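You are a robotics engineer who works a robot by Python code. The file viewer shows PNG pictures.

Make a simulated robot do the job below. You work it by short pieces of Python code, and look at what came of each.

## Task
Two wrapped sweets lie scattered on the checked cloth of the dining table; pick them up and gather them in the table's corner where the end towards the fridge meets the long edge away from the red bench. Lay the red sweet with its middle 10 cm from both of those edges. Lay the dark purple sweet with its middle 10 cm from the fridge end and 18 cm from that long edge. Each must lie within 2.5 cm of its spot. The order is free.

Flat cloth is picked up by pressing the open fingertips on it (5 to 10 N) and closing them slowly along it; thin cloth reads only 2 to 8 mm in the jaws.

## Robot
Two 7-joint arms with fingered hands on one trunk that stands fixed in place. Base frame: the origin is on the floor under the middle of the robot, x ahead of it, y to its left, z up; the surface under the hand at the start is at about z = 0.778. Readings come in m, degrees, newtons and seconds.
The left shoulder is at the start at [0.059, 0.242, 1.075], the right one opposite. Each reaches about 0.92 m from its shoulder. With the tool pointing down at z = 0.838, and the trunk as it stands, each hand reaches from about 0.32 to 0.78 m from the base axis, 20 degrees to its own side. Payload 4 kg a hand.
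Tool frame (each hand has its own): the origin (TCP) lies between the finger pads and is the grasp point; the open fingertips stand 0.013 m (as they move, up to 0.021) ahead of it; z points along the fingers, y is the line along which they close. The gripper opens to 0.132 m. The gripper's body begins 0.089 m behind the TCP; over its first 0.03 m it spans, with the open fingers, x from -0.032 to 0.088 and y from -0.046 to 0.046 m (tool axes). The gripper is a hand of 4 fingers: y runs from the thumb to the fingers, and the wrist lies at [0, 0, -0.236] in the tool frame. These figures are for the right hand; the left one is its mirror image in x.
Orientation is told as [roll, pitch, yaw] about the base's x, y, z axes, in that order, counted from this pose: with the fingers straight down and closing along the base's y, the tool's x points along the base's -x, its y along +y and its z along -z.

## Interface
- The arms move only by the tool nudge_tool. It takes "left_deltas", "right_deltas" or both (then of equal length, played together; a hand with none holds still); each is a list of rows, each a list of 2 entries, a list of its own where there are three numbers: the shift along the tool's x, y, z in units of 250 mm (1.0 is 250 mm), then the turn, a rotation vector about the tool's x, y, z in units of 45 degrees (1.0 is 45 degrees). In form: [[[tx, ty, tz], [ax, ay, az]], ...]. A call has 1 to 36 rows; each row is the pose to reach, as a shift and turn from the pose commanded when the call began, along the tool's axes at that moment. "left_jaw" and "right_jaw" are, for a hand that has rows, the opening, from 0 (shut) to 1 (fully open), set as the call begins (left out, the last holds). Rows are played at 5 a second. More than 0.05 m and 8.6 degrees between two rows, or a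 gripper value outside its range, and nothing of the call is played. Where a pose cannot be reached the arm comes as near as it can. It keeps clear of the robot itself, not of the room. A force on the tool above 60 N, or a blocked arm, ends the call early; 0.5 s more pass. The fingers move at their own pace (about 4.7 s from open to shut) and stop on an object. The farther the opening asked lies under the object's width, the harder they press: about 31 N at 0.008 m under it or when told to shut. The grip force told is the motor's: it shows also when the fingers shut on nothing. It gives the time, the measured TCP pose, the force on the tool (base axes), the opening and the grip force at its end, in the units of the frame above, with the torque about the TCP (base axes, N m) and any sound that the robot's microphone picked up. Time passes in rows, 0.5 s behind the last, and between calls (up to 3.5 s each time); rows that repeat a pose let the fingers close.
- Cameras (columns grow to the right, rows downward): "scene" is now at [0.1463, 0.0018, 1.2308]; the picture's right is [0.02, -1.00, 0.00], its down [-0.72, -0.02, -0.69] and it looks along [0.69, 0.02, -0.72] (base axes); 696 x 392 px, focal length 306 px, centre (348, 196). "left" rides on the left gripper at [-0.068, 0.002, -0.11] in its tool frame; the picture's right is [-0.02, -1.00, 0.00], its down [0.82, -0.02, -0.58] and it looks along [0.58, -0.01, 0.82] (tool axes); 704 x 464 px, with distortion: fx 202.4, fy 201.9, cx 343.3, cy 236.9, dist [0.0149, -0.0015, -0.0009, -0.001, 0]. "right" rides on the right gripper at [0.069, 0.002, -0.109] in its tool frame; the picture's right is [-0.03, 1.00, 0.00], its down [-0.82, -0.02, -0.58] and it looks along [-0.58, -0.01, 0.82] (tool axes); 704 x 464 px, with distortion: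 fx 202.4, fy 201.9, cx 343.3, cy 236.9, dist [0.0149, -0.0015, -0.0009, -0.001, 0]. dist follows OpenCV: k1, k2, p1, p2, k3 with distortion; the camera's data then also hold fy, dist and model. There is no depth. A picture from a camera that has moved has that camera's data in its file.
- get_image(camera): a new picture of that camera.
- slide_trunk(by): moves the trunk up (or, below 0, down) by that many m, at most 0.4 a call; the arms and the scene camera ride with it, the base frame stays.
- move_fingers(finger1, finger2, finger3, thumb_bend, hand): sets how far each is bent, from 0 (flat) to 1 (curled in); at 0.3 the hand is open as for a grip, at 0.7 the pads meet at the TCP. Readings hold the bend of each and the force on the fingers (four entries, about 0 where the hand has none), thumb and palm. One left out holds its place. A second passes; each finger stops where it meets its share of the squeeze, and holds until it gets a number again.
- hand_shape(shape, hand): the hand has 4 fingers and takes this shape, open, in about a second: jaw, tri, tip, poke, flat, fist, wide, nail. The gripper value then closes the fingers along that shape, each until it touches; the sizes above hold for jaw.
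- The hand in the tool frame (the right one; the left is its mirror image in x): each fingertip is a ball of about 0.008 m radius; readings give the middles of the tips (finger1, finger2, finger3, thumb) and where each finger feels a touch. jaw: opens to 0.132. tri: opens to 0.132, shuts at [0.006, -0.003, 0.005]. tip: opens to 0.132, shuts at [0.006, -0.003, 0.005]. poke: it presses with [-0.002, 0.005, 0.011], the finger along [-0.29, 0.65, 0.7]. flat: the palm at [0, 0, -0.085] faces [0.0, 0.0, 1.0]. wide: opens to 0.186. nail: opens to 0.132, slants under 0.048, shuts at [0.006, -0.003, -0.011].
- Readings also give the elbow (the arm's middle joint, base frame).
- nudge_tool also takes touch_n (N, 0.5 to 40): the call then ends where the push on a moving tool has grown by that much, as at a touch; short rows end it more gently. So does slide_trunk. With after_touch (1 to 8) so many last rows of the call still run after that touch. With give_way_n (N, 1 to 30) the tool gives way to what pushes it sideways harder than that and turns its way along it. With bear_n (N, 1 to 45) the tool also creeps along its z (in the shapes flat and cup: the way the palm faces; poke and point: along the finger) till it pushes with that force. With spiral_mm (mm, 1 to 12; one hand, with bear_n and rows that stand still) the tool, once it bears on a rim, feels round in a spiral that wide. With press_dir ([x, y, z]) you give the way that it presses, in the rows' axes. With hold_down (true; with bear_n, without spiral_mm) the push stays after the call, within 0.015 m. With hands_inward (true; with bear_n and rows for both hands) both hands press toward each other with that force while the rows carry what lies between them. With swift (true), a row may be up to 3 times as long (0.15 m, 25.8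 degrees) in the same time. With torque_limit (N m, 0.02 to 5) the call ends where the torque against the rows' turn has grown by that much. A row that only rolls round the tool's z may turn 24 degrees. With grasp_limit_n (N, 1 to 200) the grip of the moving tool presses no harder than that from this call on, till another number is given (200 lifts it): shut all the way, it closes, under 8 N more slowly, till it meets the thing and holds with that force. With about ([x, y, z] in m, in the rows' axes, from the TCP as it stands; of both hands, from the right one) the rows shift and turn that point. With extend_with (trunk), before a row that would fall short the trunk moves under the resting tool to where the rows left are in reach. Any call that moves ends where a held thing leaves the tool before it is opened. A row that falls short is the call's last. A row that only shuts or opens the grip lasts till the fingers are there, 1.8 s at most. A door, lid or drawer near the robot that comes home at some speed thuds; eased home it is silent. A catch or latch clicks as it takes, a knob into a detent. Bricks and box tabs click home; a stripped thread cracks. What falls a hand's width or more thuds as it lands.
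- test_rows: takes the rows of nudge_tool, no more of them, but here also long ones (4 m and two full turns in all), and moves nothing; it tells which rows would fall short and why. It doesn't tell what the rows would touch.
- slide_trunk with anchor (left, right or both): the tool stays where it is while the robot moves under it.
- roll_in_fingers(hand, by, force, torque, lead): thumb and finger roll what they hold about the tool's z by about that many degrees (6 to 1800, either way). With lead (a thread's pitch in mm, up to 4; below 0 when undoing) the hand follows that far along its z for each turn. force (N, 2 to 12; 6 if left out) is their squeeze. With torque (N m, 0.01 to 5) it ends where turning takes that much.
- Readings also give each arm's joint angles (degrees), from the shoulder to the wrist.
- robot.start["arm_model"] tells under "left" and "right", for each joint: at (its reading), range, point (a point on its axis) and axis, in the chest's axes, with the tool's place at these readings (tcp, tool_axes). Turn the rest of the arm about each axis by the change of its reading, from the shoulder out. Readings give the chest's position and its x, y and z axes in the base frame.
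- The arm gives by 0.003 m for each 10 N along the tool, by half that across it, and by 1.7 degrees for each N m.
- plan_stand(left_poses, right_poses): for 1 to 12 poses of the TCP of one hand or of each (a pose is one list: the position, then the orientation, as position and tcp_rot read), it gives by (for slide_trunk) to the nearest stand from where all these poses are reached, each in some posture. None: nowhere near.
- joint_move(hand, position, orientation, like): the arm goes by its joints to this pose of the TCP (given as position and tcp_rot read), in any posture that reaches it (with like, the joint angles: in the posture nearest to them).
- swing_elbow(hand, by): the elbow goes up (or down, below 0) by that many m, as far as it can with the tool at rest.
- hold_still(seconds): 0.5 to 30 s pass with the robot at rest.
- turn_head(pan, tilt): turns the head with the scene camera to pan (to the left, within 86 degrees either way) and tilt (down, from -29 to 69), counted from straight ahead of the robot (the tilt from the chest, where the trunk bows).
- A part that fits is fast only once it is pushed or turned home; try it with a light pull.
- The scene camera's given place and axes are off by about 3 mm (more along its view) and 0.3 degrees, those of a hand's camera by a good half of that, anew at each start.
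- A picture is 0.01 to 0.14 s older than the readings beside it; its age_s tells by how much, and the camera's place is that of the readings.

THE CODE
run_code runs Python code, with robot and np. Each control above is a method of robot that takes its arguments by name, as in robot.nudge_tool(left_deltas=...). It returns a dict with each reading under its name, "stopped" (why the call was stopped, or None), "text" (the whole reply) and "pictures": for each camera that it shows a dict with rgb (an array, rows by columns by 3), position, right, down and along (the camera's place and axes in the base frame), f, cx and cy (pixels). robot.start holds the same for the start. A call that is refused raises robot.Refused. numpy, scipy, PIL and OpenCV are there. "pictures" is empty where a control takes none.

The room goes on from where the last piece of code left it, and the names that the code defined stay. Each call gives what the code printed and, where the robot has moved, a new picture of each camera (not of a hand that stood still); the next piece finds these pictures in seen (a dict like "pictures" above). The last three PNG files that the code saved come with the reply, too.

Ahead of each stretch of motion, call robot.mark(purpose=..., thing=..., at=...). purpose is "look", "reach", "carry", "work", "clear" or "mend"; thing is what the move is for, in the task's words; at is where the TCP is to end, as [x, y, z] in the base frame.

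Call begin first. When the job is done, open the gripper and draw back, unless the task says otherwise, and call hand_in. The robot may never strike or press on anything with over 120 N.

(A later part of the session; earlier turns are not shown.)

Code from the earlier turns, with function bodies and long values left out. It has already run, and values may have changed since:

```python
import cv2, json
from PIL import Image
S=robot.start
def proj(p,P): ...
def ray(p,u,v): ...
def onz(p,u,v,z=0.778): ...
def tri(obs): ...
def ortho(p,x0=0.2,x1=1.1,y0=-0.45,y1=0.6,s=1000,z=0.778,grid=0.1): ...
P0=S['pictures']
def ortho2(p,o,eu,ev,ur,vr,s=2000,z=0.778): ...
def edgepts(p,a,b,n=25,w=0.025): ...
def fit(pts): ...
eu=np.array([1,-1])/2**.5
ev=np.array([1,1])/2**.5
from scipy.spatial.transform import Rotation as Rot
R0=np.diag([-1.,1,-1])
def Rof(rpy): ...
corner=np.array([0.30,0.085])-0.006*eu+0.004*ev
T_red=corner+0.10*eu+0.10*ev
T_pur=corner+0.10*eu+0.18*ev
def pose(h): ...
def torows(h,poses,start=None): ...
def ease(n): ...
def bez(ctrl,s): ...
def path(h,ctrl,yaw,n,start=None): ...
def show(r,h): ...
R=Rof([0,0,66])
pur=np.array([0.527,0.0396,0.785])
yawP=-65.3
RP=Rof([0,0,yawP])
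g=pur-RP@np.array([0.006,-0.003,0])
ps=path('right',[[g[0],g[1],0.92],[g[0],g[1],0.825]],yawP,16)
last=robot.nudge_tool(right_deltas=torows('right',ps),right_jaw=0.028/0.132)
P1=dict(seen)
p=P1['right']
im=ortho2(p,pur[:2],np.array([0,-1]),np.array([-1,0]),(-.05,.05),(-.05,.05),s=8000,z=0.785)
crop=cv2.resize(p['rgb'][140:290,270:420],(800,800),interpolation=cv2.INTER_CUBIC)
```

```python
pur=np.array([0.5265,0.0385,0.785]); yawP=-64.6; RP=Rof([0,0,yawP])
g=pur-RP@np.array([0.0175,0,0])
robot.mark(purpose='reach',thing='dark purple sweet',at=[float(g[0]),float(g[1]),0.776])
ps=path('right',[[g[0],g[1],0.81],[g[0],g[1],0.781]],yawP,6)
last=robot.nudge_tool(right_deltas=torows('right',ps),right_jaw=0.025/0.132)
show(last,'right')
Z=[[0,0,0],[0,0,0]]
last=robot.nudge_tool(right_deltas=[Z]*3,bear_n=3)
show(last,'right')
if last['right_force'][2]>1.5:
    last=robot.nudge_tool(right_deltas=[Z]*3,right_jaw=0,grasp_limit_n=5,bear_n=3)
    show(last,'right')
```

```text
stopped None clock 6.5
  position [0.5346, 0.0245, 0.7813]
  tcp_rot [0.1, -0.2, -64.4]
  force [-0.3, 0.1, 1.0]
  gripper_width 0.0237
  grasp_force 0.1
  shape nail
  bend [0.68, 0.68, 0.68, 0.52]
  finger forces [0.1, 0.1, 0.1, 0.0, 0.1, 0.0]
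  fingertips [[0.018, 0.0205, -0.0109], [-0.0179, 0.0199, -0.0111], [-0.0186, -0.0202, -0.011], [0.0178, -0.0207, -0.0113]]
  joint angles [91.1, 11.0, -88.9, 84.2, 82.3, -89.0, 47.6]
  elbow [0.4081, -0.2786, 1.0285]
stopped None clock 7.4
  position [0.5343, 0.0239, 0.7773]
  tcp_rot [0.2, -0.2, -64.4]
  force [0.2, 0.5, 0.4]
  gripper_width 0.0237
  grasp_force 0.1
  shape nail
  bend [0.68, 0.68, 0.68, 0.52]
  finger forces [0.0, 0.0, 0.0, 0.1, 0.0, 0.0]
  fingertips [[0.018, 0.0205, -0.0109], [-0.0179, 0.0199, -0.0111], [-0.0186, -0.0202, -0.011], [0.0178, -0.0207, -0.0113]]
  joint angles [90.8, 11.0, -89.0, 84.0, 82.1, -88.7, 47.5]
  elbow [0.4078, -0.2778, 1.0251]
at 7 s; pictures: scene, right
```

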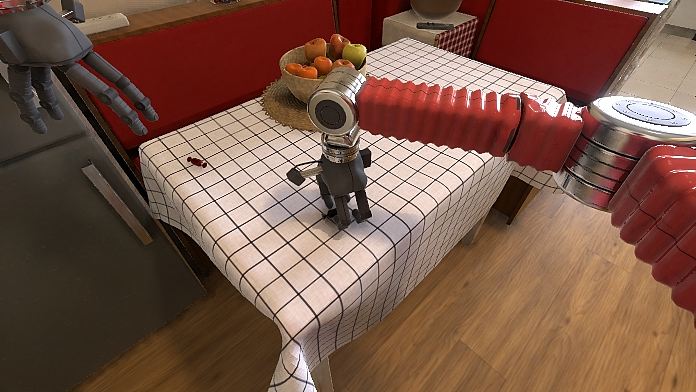

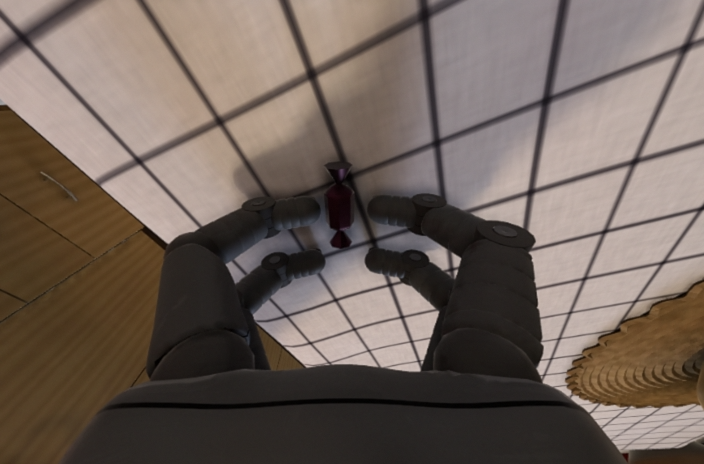

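```python
d=[[0,-0.0015/0.25,0.002/0.25],[0,0,0]]
last=robot.nudge_tool(right_deltas=[d]*3,bear_n=3)
show(last,'right')
last=robot.nudge_tool(right_deltas=[Z]*3,right_jaw=0,grasp_limit_n=5,bear_n=3)
show(last,'right');print(last['text'])
```

```text
stopped None clock 8.4
  position [0.5352, 0.0231, 0.7761]
  tcp_rot [0.3, -0.2, -64.4]
  force [0.4, -0.5, 4.4]
  gripper_width 0.0249
  grasp_force 0.2
  shape nail
  bend [0.68, 0.68, 0.68, 0.52]
  finger forces [0.1, 0.1, 0.0, 0.0, 0.0, 0.0]
  fingertips [[0.0177, 0.0207, -0.0109], [-0.0179, 0.0199, -0.0111], [-0.0186, -0.0202, -0.011], [0.0178, -0.0207, -0.0113]]
  joint angles [90.6, 11.1, -89.0, 84.3, 81.8, -88.5, 47.6]
  elbow [0.4063, -0.2798, 1.0297]
stopped None clock 11.0
  position [0.5348, 0.0229, 0.7764]
  tcp_rot [0.2, -0.3, -64.4]
  force [-1.1, 0.0, 3.2]
  gripper_width 0.0036
  grasp_force 5.0
  shape nail
  bend [0.72, 0.75, 0.76, 0.57]
  finger forces [4.8, 0.1, 0.0, 0.0, 4.6, 0.1]
  fingertips [[0.0182, 0.0128, -0.0106], [-0.0182, 0.0042, -0.0095], [-0.0183, -0.0053, -0.0101], [0.0175, -0.0131, -0.0111]]
  joint angles [90.6, 11.1, -89.0, 84.4, 81.8, -88.7, 47.7]
  elbow [0.4063, -0.2798, 1.0297]
clock: 11.0
left_position: [0.5371, 0.3912, 0.9783]
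left_tcp_rot: [0.0, 0.1, -0.1]
left_force: [0.1, 0.8, -0.1]
left_mean force: [0.35, 0.17, 0.23]
left_torque: [0.0, 0.02, 0.02]
left_gripper_width: 0.1319
left_grasp_force: 0.0
left_shape: jaw
left_bend: [0.3, 0.3, 0.3, 0.3]
left_finger forces: [0.0, 0.0, 0.0, 0.0, 0.1, 0.0]
left_fingertips: [[-0.0179, 0.0739, 0.0052], [0.018, 0.0739, 0.0048], [0.0184, -0.0739, 0.0053], [-0.0186, -0.0742, 0.006]]
left_joint angles: [95.6, 57.5, -62.2, 91.2, -91.2, 115.3, -57.0]
left_elbow: [0.2687, 0.5267, 1.0769]
right_position: [0.5348, 0.0229, 0.7764]
right_tcp_rot: [0.2, -0.3, -64.4]
right_force: [-1.1, 0.0, 3.2]
right_mean force: [0.25, -0.08, 2.98]
right_torque: [-0.06, 0.01, 0.0]
right_gripper_width: 0.0036
right_grasp_force: 5.0
right_shape: nail
right_bend: [0.72, 0.75, 0.76, 0.57]
right_finger forces: [4.8, 0.1, 0.0, 0.0, 4.6, 0.1]
right_fingertips: [[0.0182, 0.0128, -0.0106], [-0.0182, 0.0042, -0.0095], [-0.0183, -0.0053, -0.0101], [0.0175, -0.0131, -0.0111]]
right_touch: [[0.0178, 0.0071, -0.0108], -, -, [0.0182, -0.007, -0.0111]]
right_joint angles: [90.6, 11.1, -89.0, 84.4, 81.8, -88.7, 47.7]
right_elbow: [0.4063, -0.2798, 1.0297]
right joints allow a turn about the tool's z of: [130.0, -220.0]
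trunk travel left (down, up): [-0.303, 0.452]
chest position: [0.04, 0.0, 1.0763]
chest axes: [[0.9885, 0.0, -0.1515], [0.0, 1.0, -0.0001], [0.1515, 0.0001, 0.9885]]
head pan, tilt: [1.3, 46.3]
at 11 s; pictures: scene, right
```

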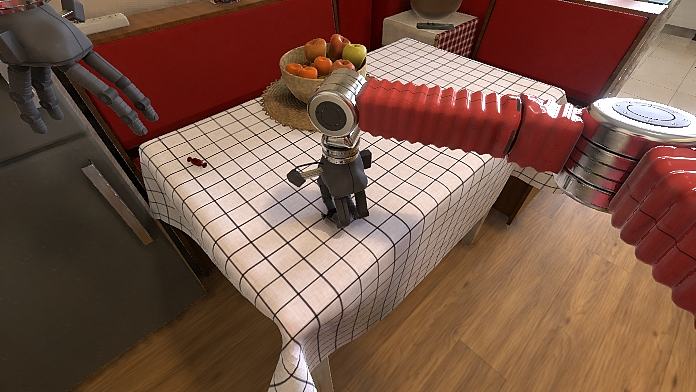

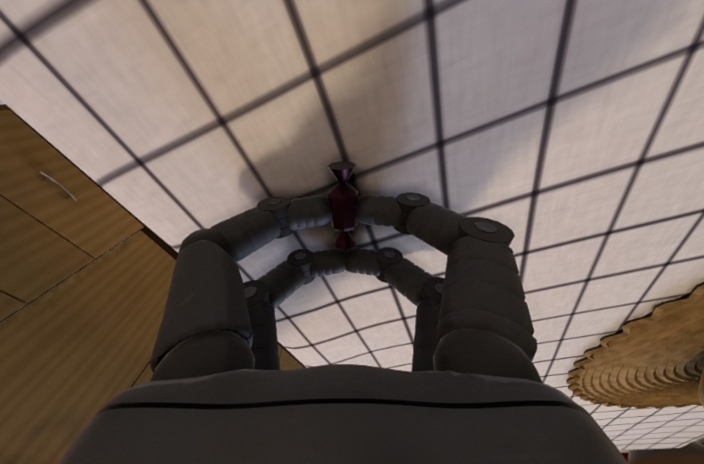

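```python
p0,Ra=pose('right'); yawP=-64.4; RP=Rof([0,0,yawP])
t=np.r_[T_pur,0]-RP@np.array([0.0178,0,0])
robot.mark(purpose='carry',thing='dark purple sweet',at=[float(t[0]),float(t[1]),0.777])
ps=[(p0+[0,0,0.008*i],RP) for i in (1,2,3)]
a=ps[-1][0]
ctrl=[a,a+[0,0,0.035],[t[0],t[1],0.84],[t[0],t[1],0.787]]
ps+=[(bez(ctrl,s),RP) for s in (0.1,0.21,0.33,0.45,0.57,0.69,0.8,0.89,0.96,1.0)]
last=robot.nudge_tool(right_deltas=torows('right',ps))
show(last,'right');print(t)
```

```text
stopped None clock 14.0
  position [0.5034, 0.1316, 0.7866]
  tcp_rot [-0.2, 0.4, -64.3]
  force [0.5, 0.8, -0.1]
  gripper_width 0.0032
  grasp_force 4.9
  shape nail
  bend [0.72, 0.75, 0.75, 0.57]
  finger forces [4.6, 0.0, 0.0, 0.1, 4.7, 0.0]
  fingertips [[0.0182, 0.0128, -0.0106], [-0.0178, 0.0066, -0.0099], [-0.0183, -0.0053, -0.0101], [0.0175, -0.0131, -0.0111]]
  joint angles [91.2, -4.7, -88.6, 73.6, 82.5, -89.5, 52.5]
  elbow [0.4069, -0.1828, 1.0293]
[0.50426681 0.13258699 0.        ]
at 14 s; pictures: scene, right
```

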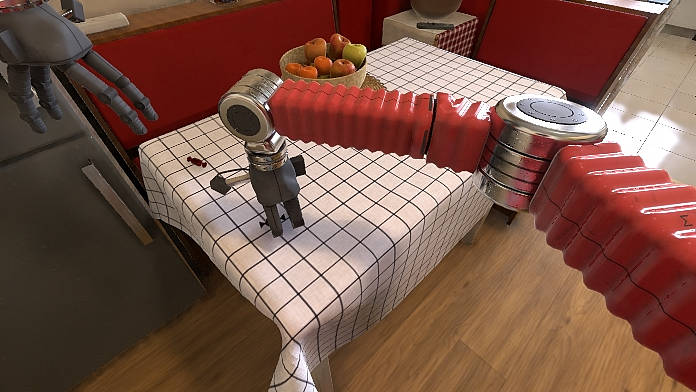

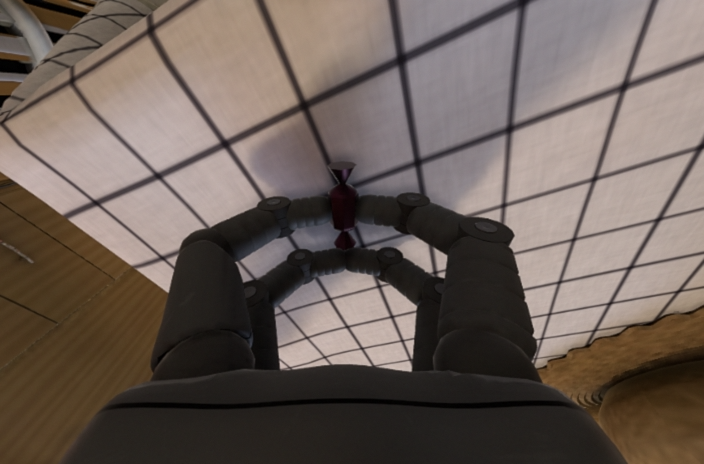

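```python
ps=[([t[0],t[1],z],RP) for z in (0.783,0.780,0.778,0.7768,0.7758)]
last=robot.nudge_tool(right_deltas=torows('right',ps),touch_n=2)
show(last,'right')
if last['right_position'][2]<0.779:
    robot.mark(purpose='clear',thing='dark purple sweet',at=[0.50,-0.15,0.93])
    last=robot.nudge_tool(right_deltas=[Z],right_jaw=0.030/0.132)
    show(last,'right')
```

```text
stopped stopped in row 5 (right hand): the force on the tool changed by as much as was asked; the commanded pose now lies on the row's line, as far along as the tool got clock 15.8
  position [0.5047, 0.133, 0.7771]
  tcp_rot [0.1, -0.3, -64.4]
  force [0.4, -0.1, 0.1]
  gripper_width 0.0032
  grasp_force 5.2
  shape nail
  bend [0.72, 0.75, 0.75, 0.57]
  finger forces [4.5, 0.1, 0.0, 0.1, 4.6, 0.0]
  fingertips [[0.0182, 0.0128, -0.0106], [-0.0178, 0.0066, -0.0099], [-0.0183, -0.0053, -0.0101], [0.0175, -0.0131, -0.0111]]
  joint angles [90.6, -5.3, -89.3, 72.7, 81.5, -89.1, 52.4]
  elbow [0.4077, -0.1814, 1.0246]
stopped None clock 17.4
  position [0.5046, 0.133, 0.7767]
  tcp_rot [0.1, -0.3, -64.4]
  force [-0.5, 0.6, 0.2]
  gripper_width 0.0296
  grasp_force 0.0
  shape nail
  bend [0.66, 0.66, 0.66, 0.5]
  finger forces [0.1, 0.1, 0.1, 0.0, 0.1, 0.1]
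  fingertips [[0.018, 0.0228, -0.0108], [-0.018, 0.0243, -0.011], [-0.0176, -0.0234, -0.0111], [0.0177, -0.0227, -0.0111]]
  joint angles [90.6, -5.3, -89.3, 72.7, 81.5, -89.1, 52.4]
  elbow [0.4077, -0.1814, 1.0246]
at 17 s; pictures: scene, right
```

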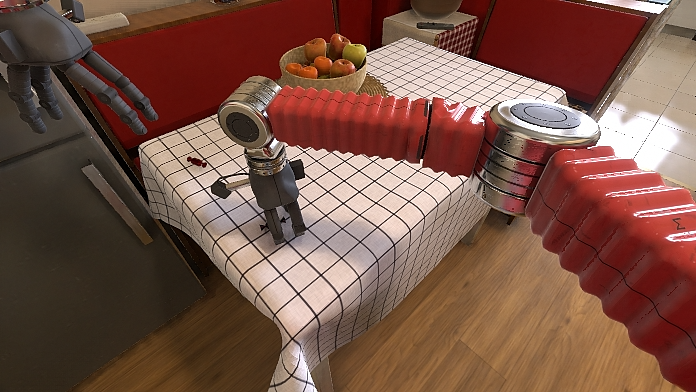

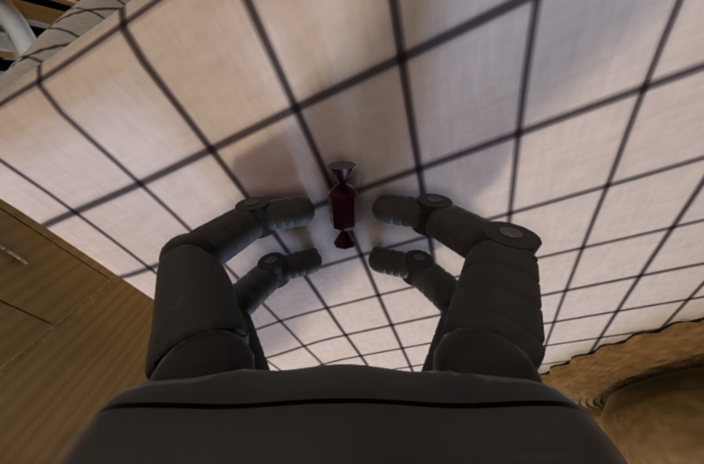

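```python
p0,_=pose('right')
robot.mark(purpose='clear',thing='dark purple sweet',at=[0.52,-0.18,0.92])
ps=path('right',[p0+[0,0,0.09],p0+[0,0,0.15],[0.52,-0.18,0.92]],yawP,14)
last=robot.nudge_tool(right_deltas=torows('right',ps))
show(last,'right')
red=np.array([0.6691,0.3544,0.786]); yawR=66.0; RR=Rof([0,0,yawR])
g=red-RR@np.array([-0.0178,0,0])
if last['stopped'] is None:
    robot.mark(purpose='reach',thing='red sweet',at=[float(g[0]),float(g[1]),0.777])
    last=robot.hand_shape(shape='nail',hand='left')
    ps=path('left',[[g[0],g[1],0.93],[g[0],g[1],0.82]],yawR,16)
    last=robot.nudge_tool(left_deltas=torows('left',ps),left_jaw=0.026/0.132)
    show(last,'left')
```

```text
stopped None clock 20.5
  position [0.5174, -0.1794, 0.9195]
  tcp_rot [0.0, 0.3, -64.8]
  force [-0.6, -0.1, 0.1]
  gripper_width 0.0298
  grasp_force 0.0
  shape nail
  bend [0.66, 0.66, 0.66, 0.5]
  finger forces [0.1, 0.1, 0.0, 0.0, 0.1, 0.0]
  fingertips [[0.018, 0.0228, -0.0108], [-0.018, 0.0243, -0.011], [-0.0176, -0.0234, -0.0111], [0.0177, -0.0227, -0.0111]]
  joint angles [98.3, 40.6, -75.7, 103.7, 93.1, -103.6, 38.3]
  elbow [0.3474, -0.4515, 1.0798]
stopped None clock 25.8
  position [0.6621, 0.339, 0.8221]
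  tcp_rot [-0.2, -0.1, 66.1]
  force [-0.3, 0.2, -0.3]
  gripper_width 0.0253
  grasp_force 0.0
  shape nail
  bend [0.67, 0.67, 0.67, 0.52]
  finger forces [0.1, 0.0, 0.0, 0.0, 0.1, 0.0]
  fingertips [[-0.0183, 0.0208, -0.0108], [0.0191, 0.0213, -0.0115], [0.018, -0.0211, -0.0107], [-0.0183, -0.0215, -0.0109]]
  joint angles [91.9, 39.3, -79.6, 63.9, -97.5, 93.1, 0.1]
  elbow [0.3497, 0.4428, 1.0452]
at 26 s; pictures: scene, right, left
```

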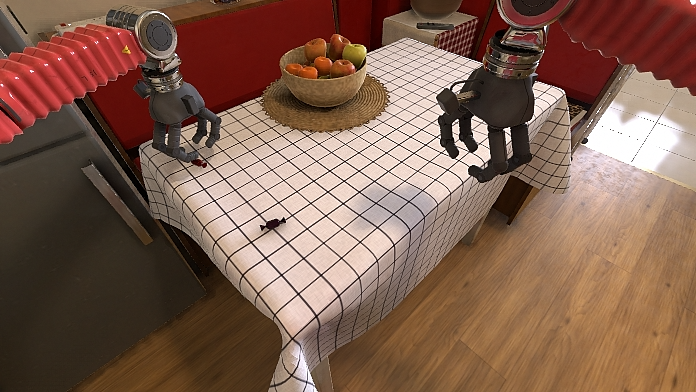

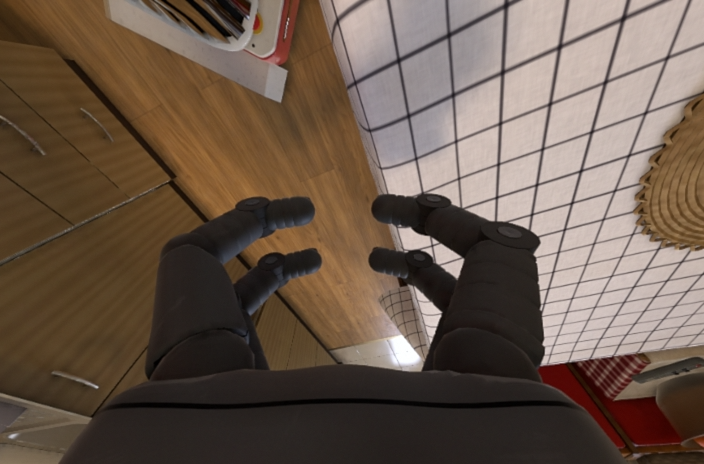

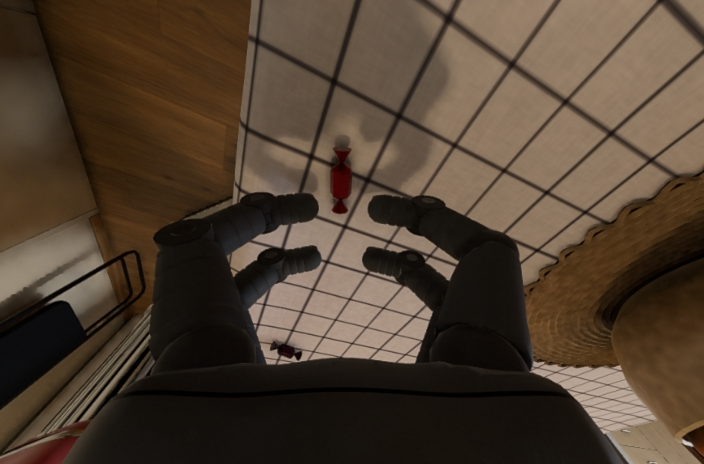

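```python
P2=dict(seen)
p=P2['left']
im=ortho2(p,red[:2],np.array([0,-1]),np.array([-1,0]),(-.05,.05),(-.05,.05),s=8000,z=0.786)
cv2.drawMarker(im,(400,400),(0,255,0),0,30,1)
Image.fromarray((255*(im/255.)**0.6).astype(np.uint8)).save('a.png')
a=onz(p,342,163,0.786);b=onz(p,340.3,199.5,0.786);print(a,b,(a+b)/2,np.degrees(np.arctan2(*(a-b)[1::-1])))
q=onz(P2['scene'],272.5,224,0.786);print('purple',q,(q[:2]-corner)@eu,(q[:2]-corner)@ev)
c=P2['right']['position'];print('cam uv',(c[:2]-corner)@eu,(c[:2]-corner)@ev)
for u,v in [(320,3),(334,50),(348,95),(365,150),(378,188)]:
    q=onz(P2['right'],u,v,0.77);print((q[:2]-corner)@eu,(q[:2]-corner)@ev)
for u,v in [(250,3),(244,70),(239,130),(234,190)]:
    q=onz(P2['left'],u,v,0.772);print((q[:2]-corner)@eu,(q[:2]-corner)@ev)
```

```text
[0.6723319 0.3646812 0.786    ] [0.66041748 0.33947868 0.786     ] [0.66637469 0.35207994 0.786     ] 64.69768168891733
purple [0.49536724 0.1489713  0.786     ] 0.0989109592432985 0.1793800386795044
cam uv 0.28424651839690646 -0.010858935777509501
0.2199433646065809 -0.006722483297627503
0.25100852576843957 -0.007019496280441989
0.287665242270407 -0.006809752277452821
0.3449567545764299 -0.006663728998492817
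0.3964984451507797 -0.005034708479889841
-0.0029912632558912714 0.5102720726537608
-0.002841693293706124 0.48101673956357466
-0.0022957924884119203 0.44617428974872236
-0.0013490837119770446 0.3984736175007737
at 26 s; pictures: a.png
```

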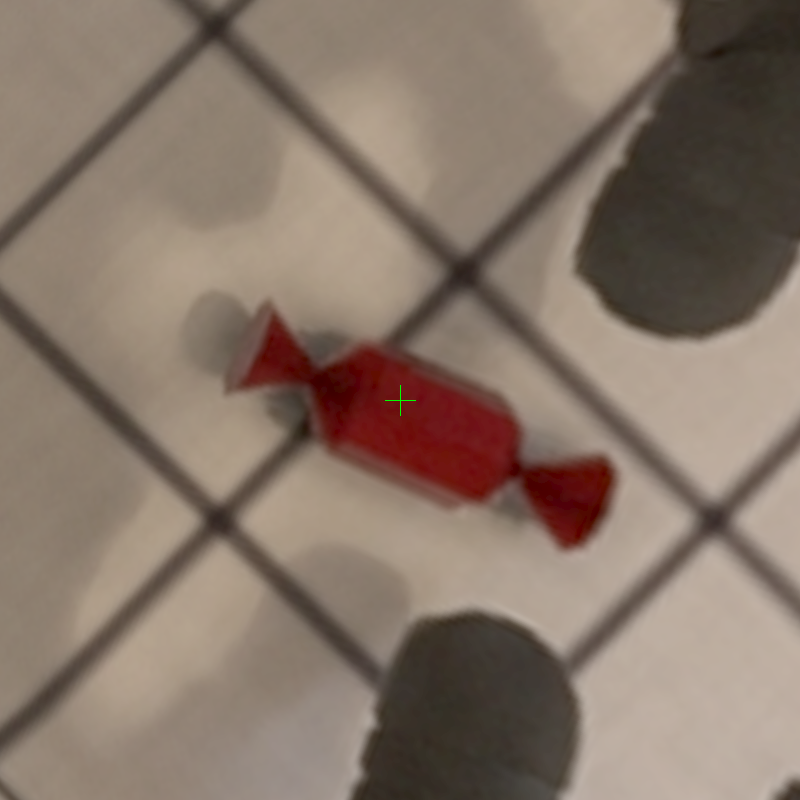

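```python
red=np.array([0.6668,0.3530,0.786])
g=red-RR@np.array([-0.018,0,0])
robot.mark(purpose='reach',thing='red sweet',at=[float(g[0]),float(g[1]),0.777])
ps=path('left',[[g[0],g[1],0.81],[g[0],g[1],0.7795]],yawR,6)
last=robot.nudge_tool(left_deltas=torows('left',ps))
show(last,'left')
if last['stopped'] is None and max(last['left_finger forces'])<1.5:
    last=robot.nudge_tool(left_deltas=[Z]*4,bear_n=3)
    show(last,'left')
    last=robot.nudge_tool(left_deltas=[Z]*2,left_jaw=0,grasp_limit_n=5,bear_n=3)
    show(last,'left');print(last.get('left_touch'))
```

```text
stopped None clock 27.3
  position [0.6587, 0.3358, 0.7784]
  tcp_rot [-0.1, -0.1, 66.1]
  force [0.0, -0.9, 0.0]
  gripper_width 0.0253
  grasp_force 0.0
  shape nail
  bend [0.67, 0.67, 0.67, 0.52]
  finger forces [0.0, 0.0, 0.0, 0.1, 0.0, 0.0]
  fingertips [[-0.0183, 0.0208, -0.0108], [0.0191, 0.0213, -0.0115], [0.018, -0.0211, -0.0107], [-0.0183, -0.0215, -0.0109]]
  joint angles [88.2, 39.2, -80.4, 64.2, -98.7, 89.1, 0.6]
  elbow [0.3462, 0.442, 1.0255]
stopped None clock 28.3
  position [0.6589, 0.3351, 0.7761]
  tcp_rot [-0.2, -0.1, 66.1]
  force [0.2, -0.1, 2.0]
  gripper_width 0.0253
  grasp_force 0.1
  shape nail
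  bend [0.67, 0.67, 0.67, 0.52]
  finger forces [0.0, 0.0, 0.0, 0.1, 0.0, 0.0]
  fingertips [[-0.0183, 0.0208, -0.0108], [0.0191, 0.0213, -0.0115], [0.018, -0.0211, -0.0107], [-0.0183, -0.0215, -0.0109]]
  joint angles [87.9, 39.2, -80.4, 64.3, -98.8, 88.7, 0.6]
  elbow [0.3482, 0.4397, 1.0261]
stopped None clock 30.8
  position [0.6601, 0.3357, 0.7774]
  tcp_rot [-0.2, 0.0, 66.1]
  force [0.0, 0.3, 3.2]
  gripper_width 0.0024
  grasp_force 5.0
  shape nail
  bend [0.72, 0.75, 0.75, 0.57]
  finger forces [5.0, 0.0, 0.1, 0.0, 4.8, 0.0]
  fingertips [[-0.0177, 0.0122, -0.0106], [0.0184, 0.0052, -0.0092], [0.0182, -0.0053, -0.0103], [-0.0179, -0.0133, -0.0115]]
  joint angles [88.0, 39.2, -80.3, 64.1, -98.7, 88.8, 0.6]
  elbow [0.3467, 0.4438, 1.0268]
[[-0.0173, 0.0073, -0.011], None, None, [-0.0198, -0.0079, -0.0103]]
at 31 s; pictures: scene, left
```

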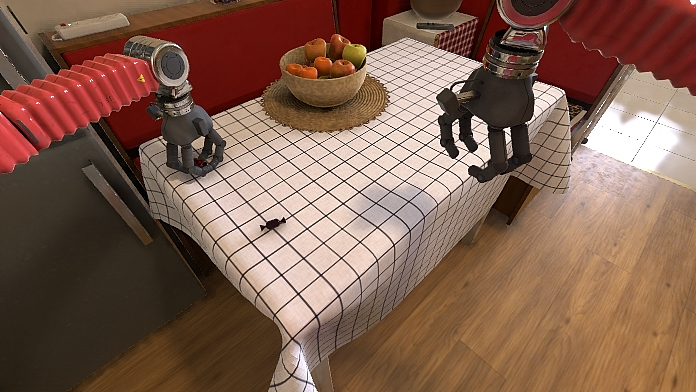

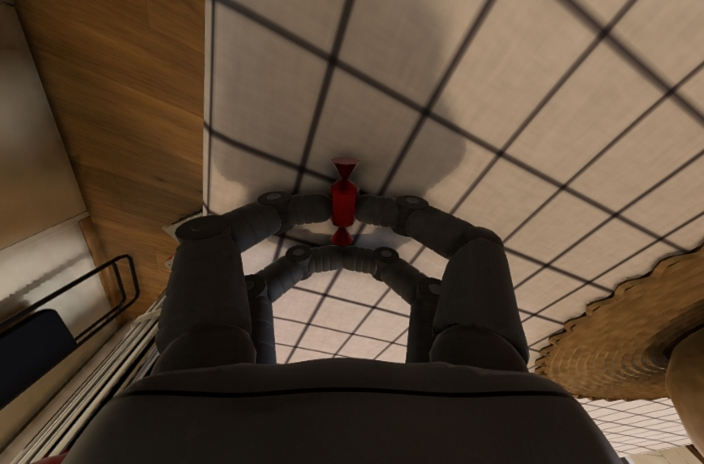

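```python
p0,Ra=pose('left')
t=np.r_[T_red-0.001*ev-0.001*eu,0]-RR@np.array([-0.019,0,0])
robot.mark(purpose='carry',thing='red sweet',at=[float(t[0]),float(t[1]),0.777])
ps=[(p0+[0,0,0.008*i],RR) for i in (1,2,3)]
a=ps[-1][0]
ctrl=[a,a+[0,0,0.065],[t[0],t[1],0.885],[t[0],t[1],0.787]]
ps+=[(bez(ctrl,s),RR) for s in list(np.linspace(0.05,0.9,16))+[0.945,0.98,1.0]]
print(np.round([x[0] for x in ps],3))
last=robot.nudge_tool(left_deltas=torows('left',ps))
show(last,'left');print(t)
```

```text
[[0.66  0.336 0.785]
 [0.66  0.336 0.793]
 [0.66  0.336 0.801]
 [0.658 0.334 0.811]
 [0.653 0.327 0.821]
 [0.644 0.317 0.829]
 [0.632 0.303 0.837]
 [0.617 0.287 0.843]
 [0.601 0.268 0.848]
 [0.583 0.248 0.852]
 [0.564 0.226 0.854]
 [0.544 0.204 0.855]
 [0.525 0.182 0.855]
 [0.506 0.16  0.852]
 [0.488 0.14  0.848]
 [0.472 0.122 0.842]
 [0.458 0.105 0.834]
 [0.446 0.092 0.825]
 [0.437 0.082 0.813]
 [0.433 0.077 0.802]
 [0.431 0.075 0.793]
 [0.431 0.075 0.787]]
stopped None clock 35.7
  position [0.4284, 0.0742, 0.7871]
  tcp_rot [0.4, 0.2, 65.7]
  force [0.4, 0.0, 0.2]
  gripper_width 0.0022
  grasp_force 5.4
  shape nail
  bend [0.72, 0.75, 0.75, 0.57]
  finger forces [4.7, 0.1, 0.0, 0.0, 4.8, 0.1]
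  fingertips [[-0.0177, 0.0122, -0.0106], [0.0186, 0.0061, -0.0087], [0.0181, -0.0061, -0.0088], [-0.0179, -0.0133, -0.0115]]
  joint angles [85.3, 30.8, -83.4, 116.8, -100.0, 94.8, 60.7]
  elbow [0.3697, 0.3958, 1.003]
[0.43086493 0.0747137  0.        ]
at 36 s; pictures: scene, left
```

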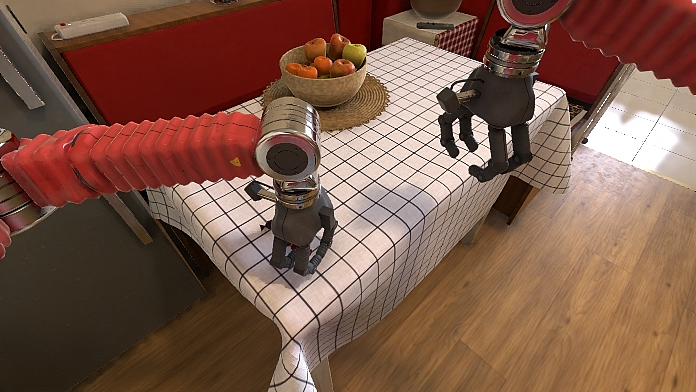

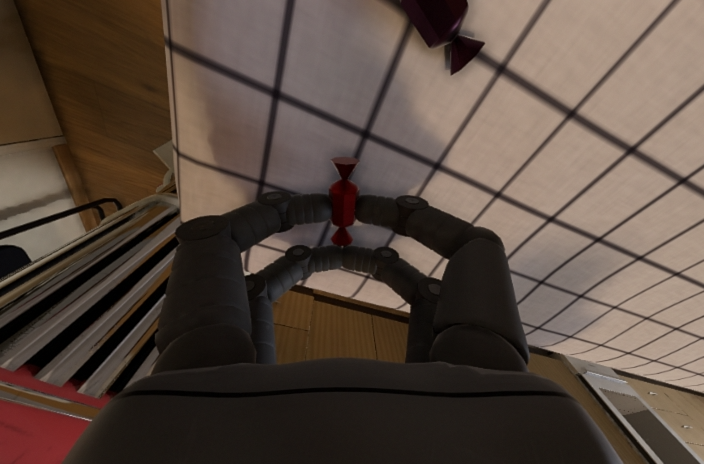

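```python
ps=[([t[0]-0.001,t[1],z],RR) for z in (0.783,0.780,0.778,0.7768,0.7758)]
last=robot.nudge_tool(left_deltas=torows('left',ps),touch_n=2)
show(last,'left')
if last['left_position'][2]<0.779:
    robot.mark(purpose='clear',thing='red sweet',at=[0.48,0.34,0.93])
    last=robot.nudge_tool(left_deltas=[Z],left_jaw=0.030/0.132)
    show(last,'left')
```

```text
stopped stopped in row 5 (left hand): the force on the tool changed by as much as was asked; the commanded pose now lies on the row's line, as far along as the tool got clock 37.3
  position [0.4299, 0.076, 0.779]
  tcp_rot [0.0, 0.1, 66.1]
  force [0.2, 1.1, 0.1]
  gripper_width 0.002
  grasp_force 5.3
  shape nail
  bend [0.72, 0.75, 0.75, 0.57]
  finger forces [4.8, 0.1, 0.0, 0.1, 4.9, 0.0]
  fingertips [[-0.0177, 0.0122, -0.0106], [0.0186, 0.0061, -0.0087], [0.0181, -0.0061, -0.0088], [-0.0179, -0.0133, -0.0115]]
  joint angles [84.5, 30.8, -84.1, 116.6, -101.5, 94.1, 60.9]
  elbow [0.3716, 0.3968, 0.9974]
at 37 s; pictures: scene, left
```

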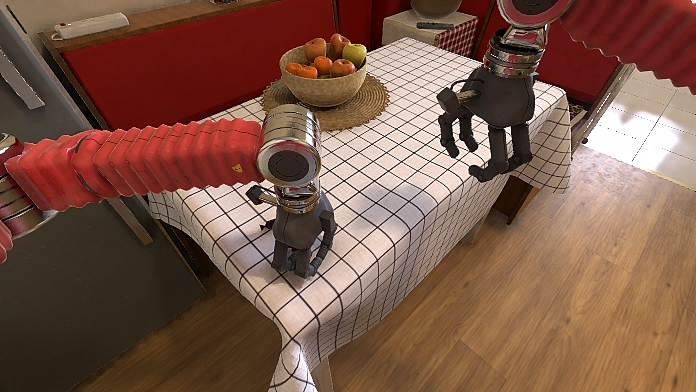

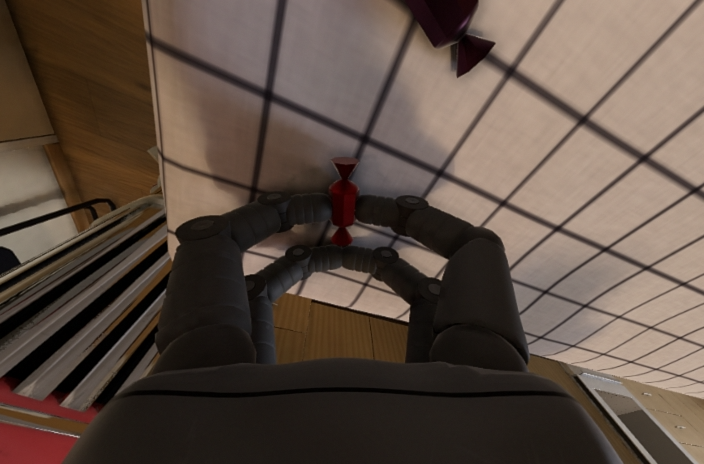

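```python
robot.mark(purpose='clear',thing='red sweet',at=[0.50,0.34,0.93])
last=robot.nudge_tool(left_deltas=[[[0,0,0.001/0.25],[0,0,0]]],left_jaw=0.030/0.132)
show(last,'left')
```

```text
stopped None clock 38.5
  position [0.4323, 0.0749, 0.777]
  tcp_rot [0.0, 0.1, 66.1]
  force [-0.9, 0.1, 0.0]
  gripper_width 0.0283
  grasp_force 0.1
  shape nail
  bend [0.66, 0.66, 0.66, 0.5]
  finger forces [0.1, 0.0, 0.1, 0.0, 0.0, 0.0]
  fingertips [[-0.018, 0.0228, -0.0112], [0.0176, 0.0227, -0.0107], [0.0177, -0.0231, -0.011], [-0.0179, -0.0231, -0.0095]]
  joint angles [84.5, 30.8, -84.1, 116.4, -101.6, 94.0, 60.8]
  elbow [0.3716, 0.3968, 0.9974]
at 39 s; pictures: scene, left
```

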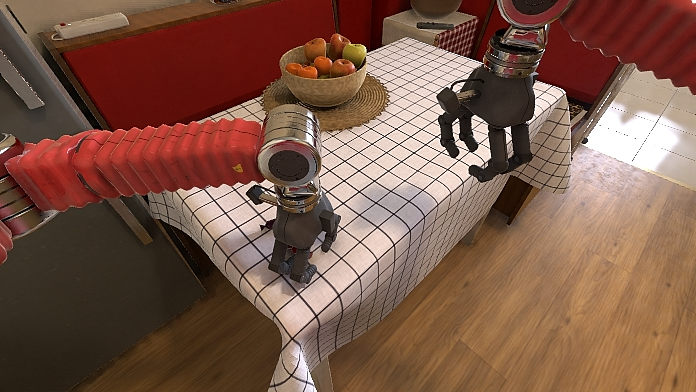

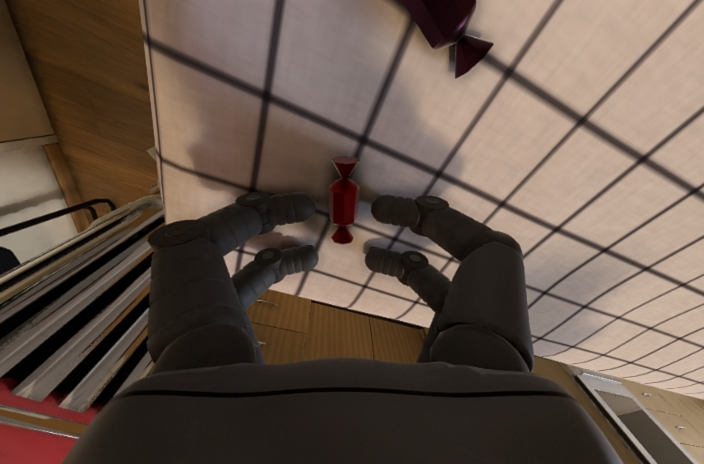

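```python
p0,_=pose('left')
ps=path('left',[p0+[0,0,0.09],p0+[0,0,0.155],[0.50,0.34,0.93]],yawR,14)
last=robot.nudge_tool(left_deltas=torows('left',ps),left_jaw=0.044/0.132)
show(last,'left')
```

```text
stopped None clock 41.7
  position [0.4956, 0.34, 0.931]
  tcp_rot [0.0, 0.1, 66.1]
  force [-0.1, 0.6, -0.2]
  gripper_width 0.0429
  grasp_force 0.0
  shape nail
  bend [0.61, 0.6, 0.61, 0.45]
  finger forces [0.0, 0.1, 0.1, 0.0, 0.0, 0.0]
  fingertips [[-0.0181, 0.0301, -0.0111], [0.0174, 0.0296, -0.0101], [0.0183, -0.0303, -0.0116], [-0.018, -0.0306, -0.0103]]
  joint angles [99.1, 62.1, -74.8, 106.2, -85.3, 104.8, 21.0]
  elbow [0.2519, 0.5413, 1.084]
at 42 s; pictures: scene, left
```

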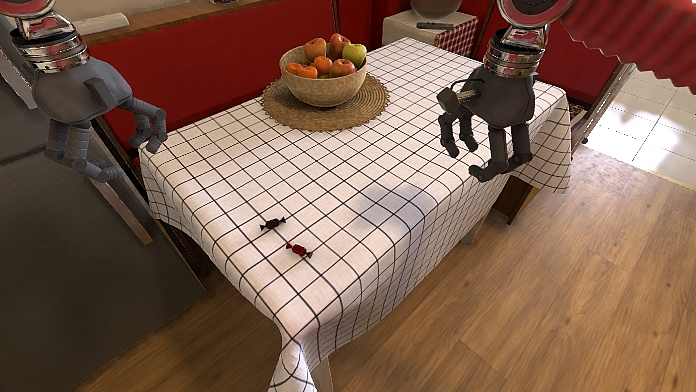

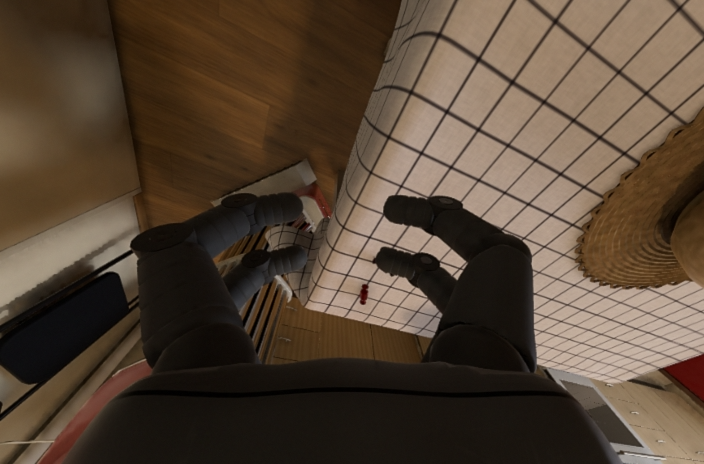

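```python
p=seen['scene']
for nm,(u,v) in {'red':(298.5,250),'purple':(272.5,224)}.items():
    q=onz(p,u,v,0.786);print(nm,q,'from end',(q[:2]-corner)@eu,'from long edge',(q[:2]-corner)@ev)
im=ortho2(p,corner,eu,-ev,(-0.06,0.3),(-0.3,0.06),s=2000,z=0.783)
cv2.line(im,(120,0),(120,720),(0,255,0),1);cv2.line(im,(0,600),(720,600),(0,255,0),1)
for v in (0.1,0.18): cv2.circle(im,(320,int(600-v*2000)),50,(0,120,255),1)
Image.fromarray(im).save('fin.png')
```

```text
red [0.43927776 0.09305441 0.786     ] from end 0.09878891669281523 from long edge 0.10017957908046365
purple [0.49467545 0.1484849  0.786     ] from end 0.0987657334545542 from long edge 0.17854693340195193
at 42 s; pictures: fin.png
```

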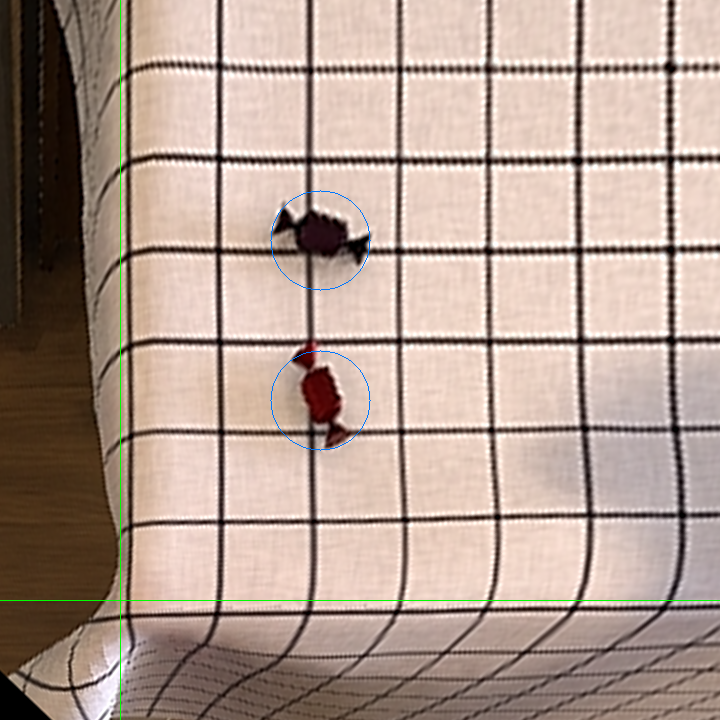

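Request:
hand_in()

```text
Handed in.
```

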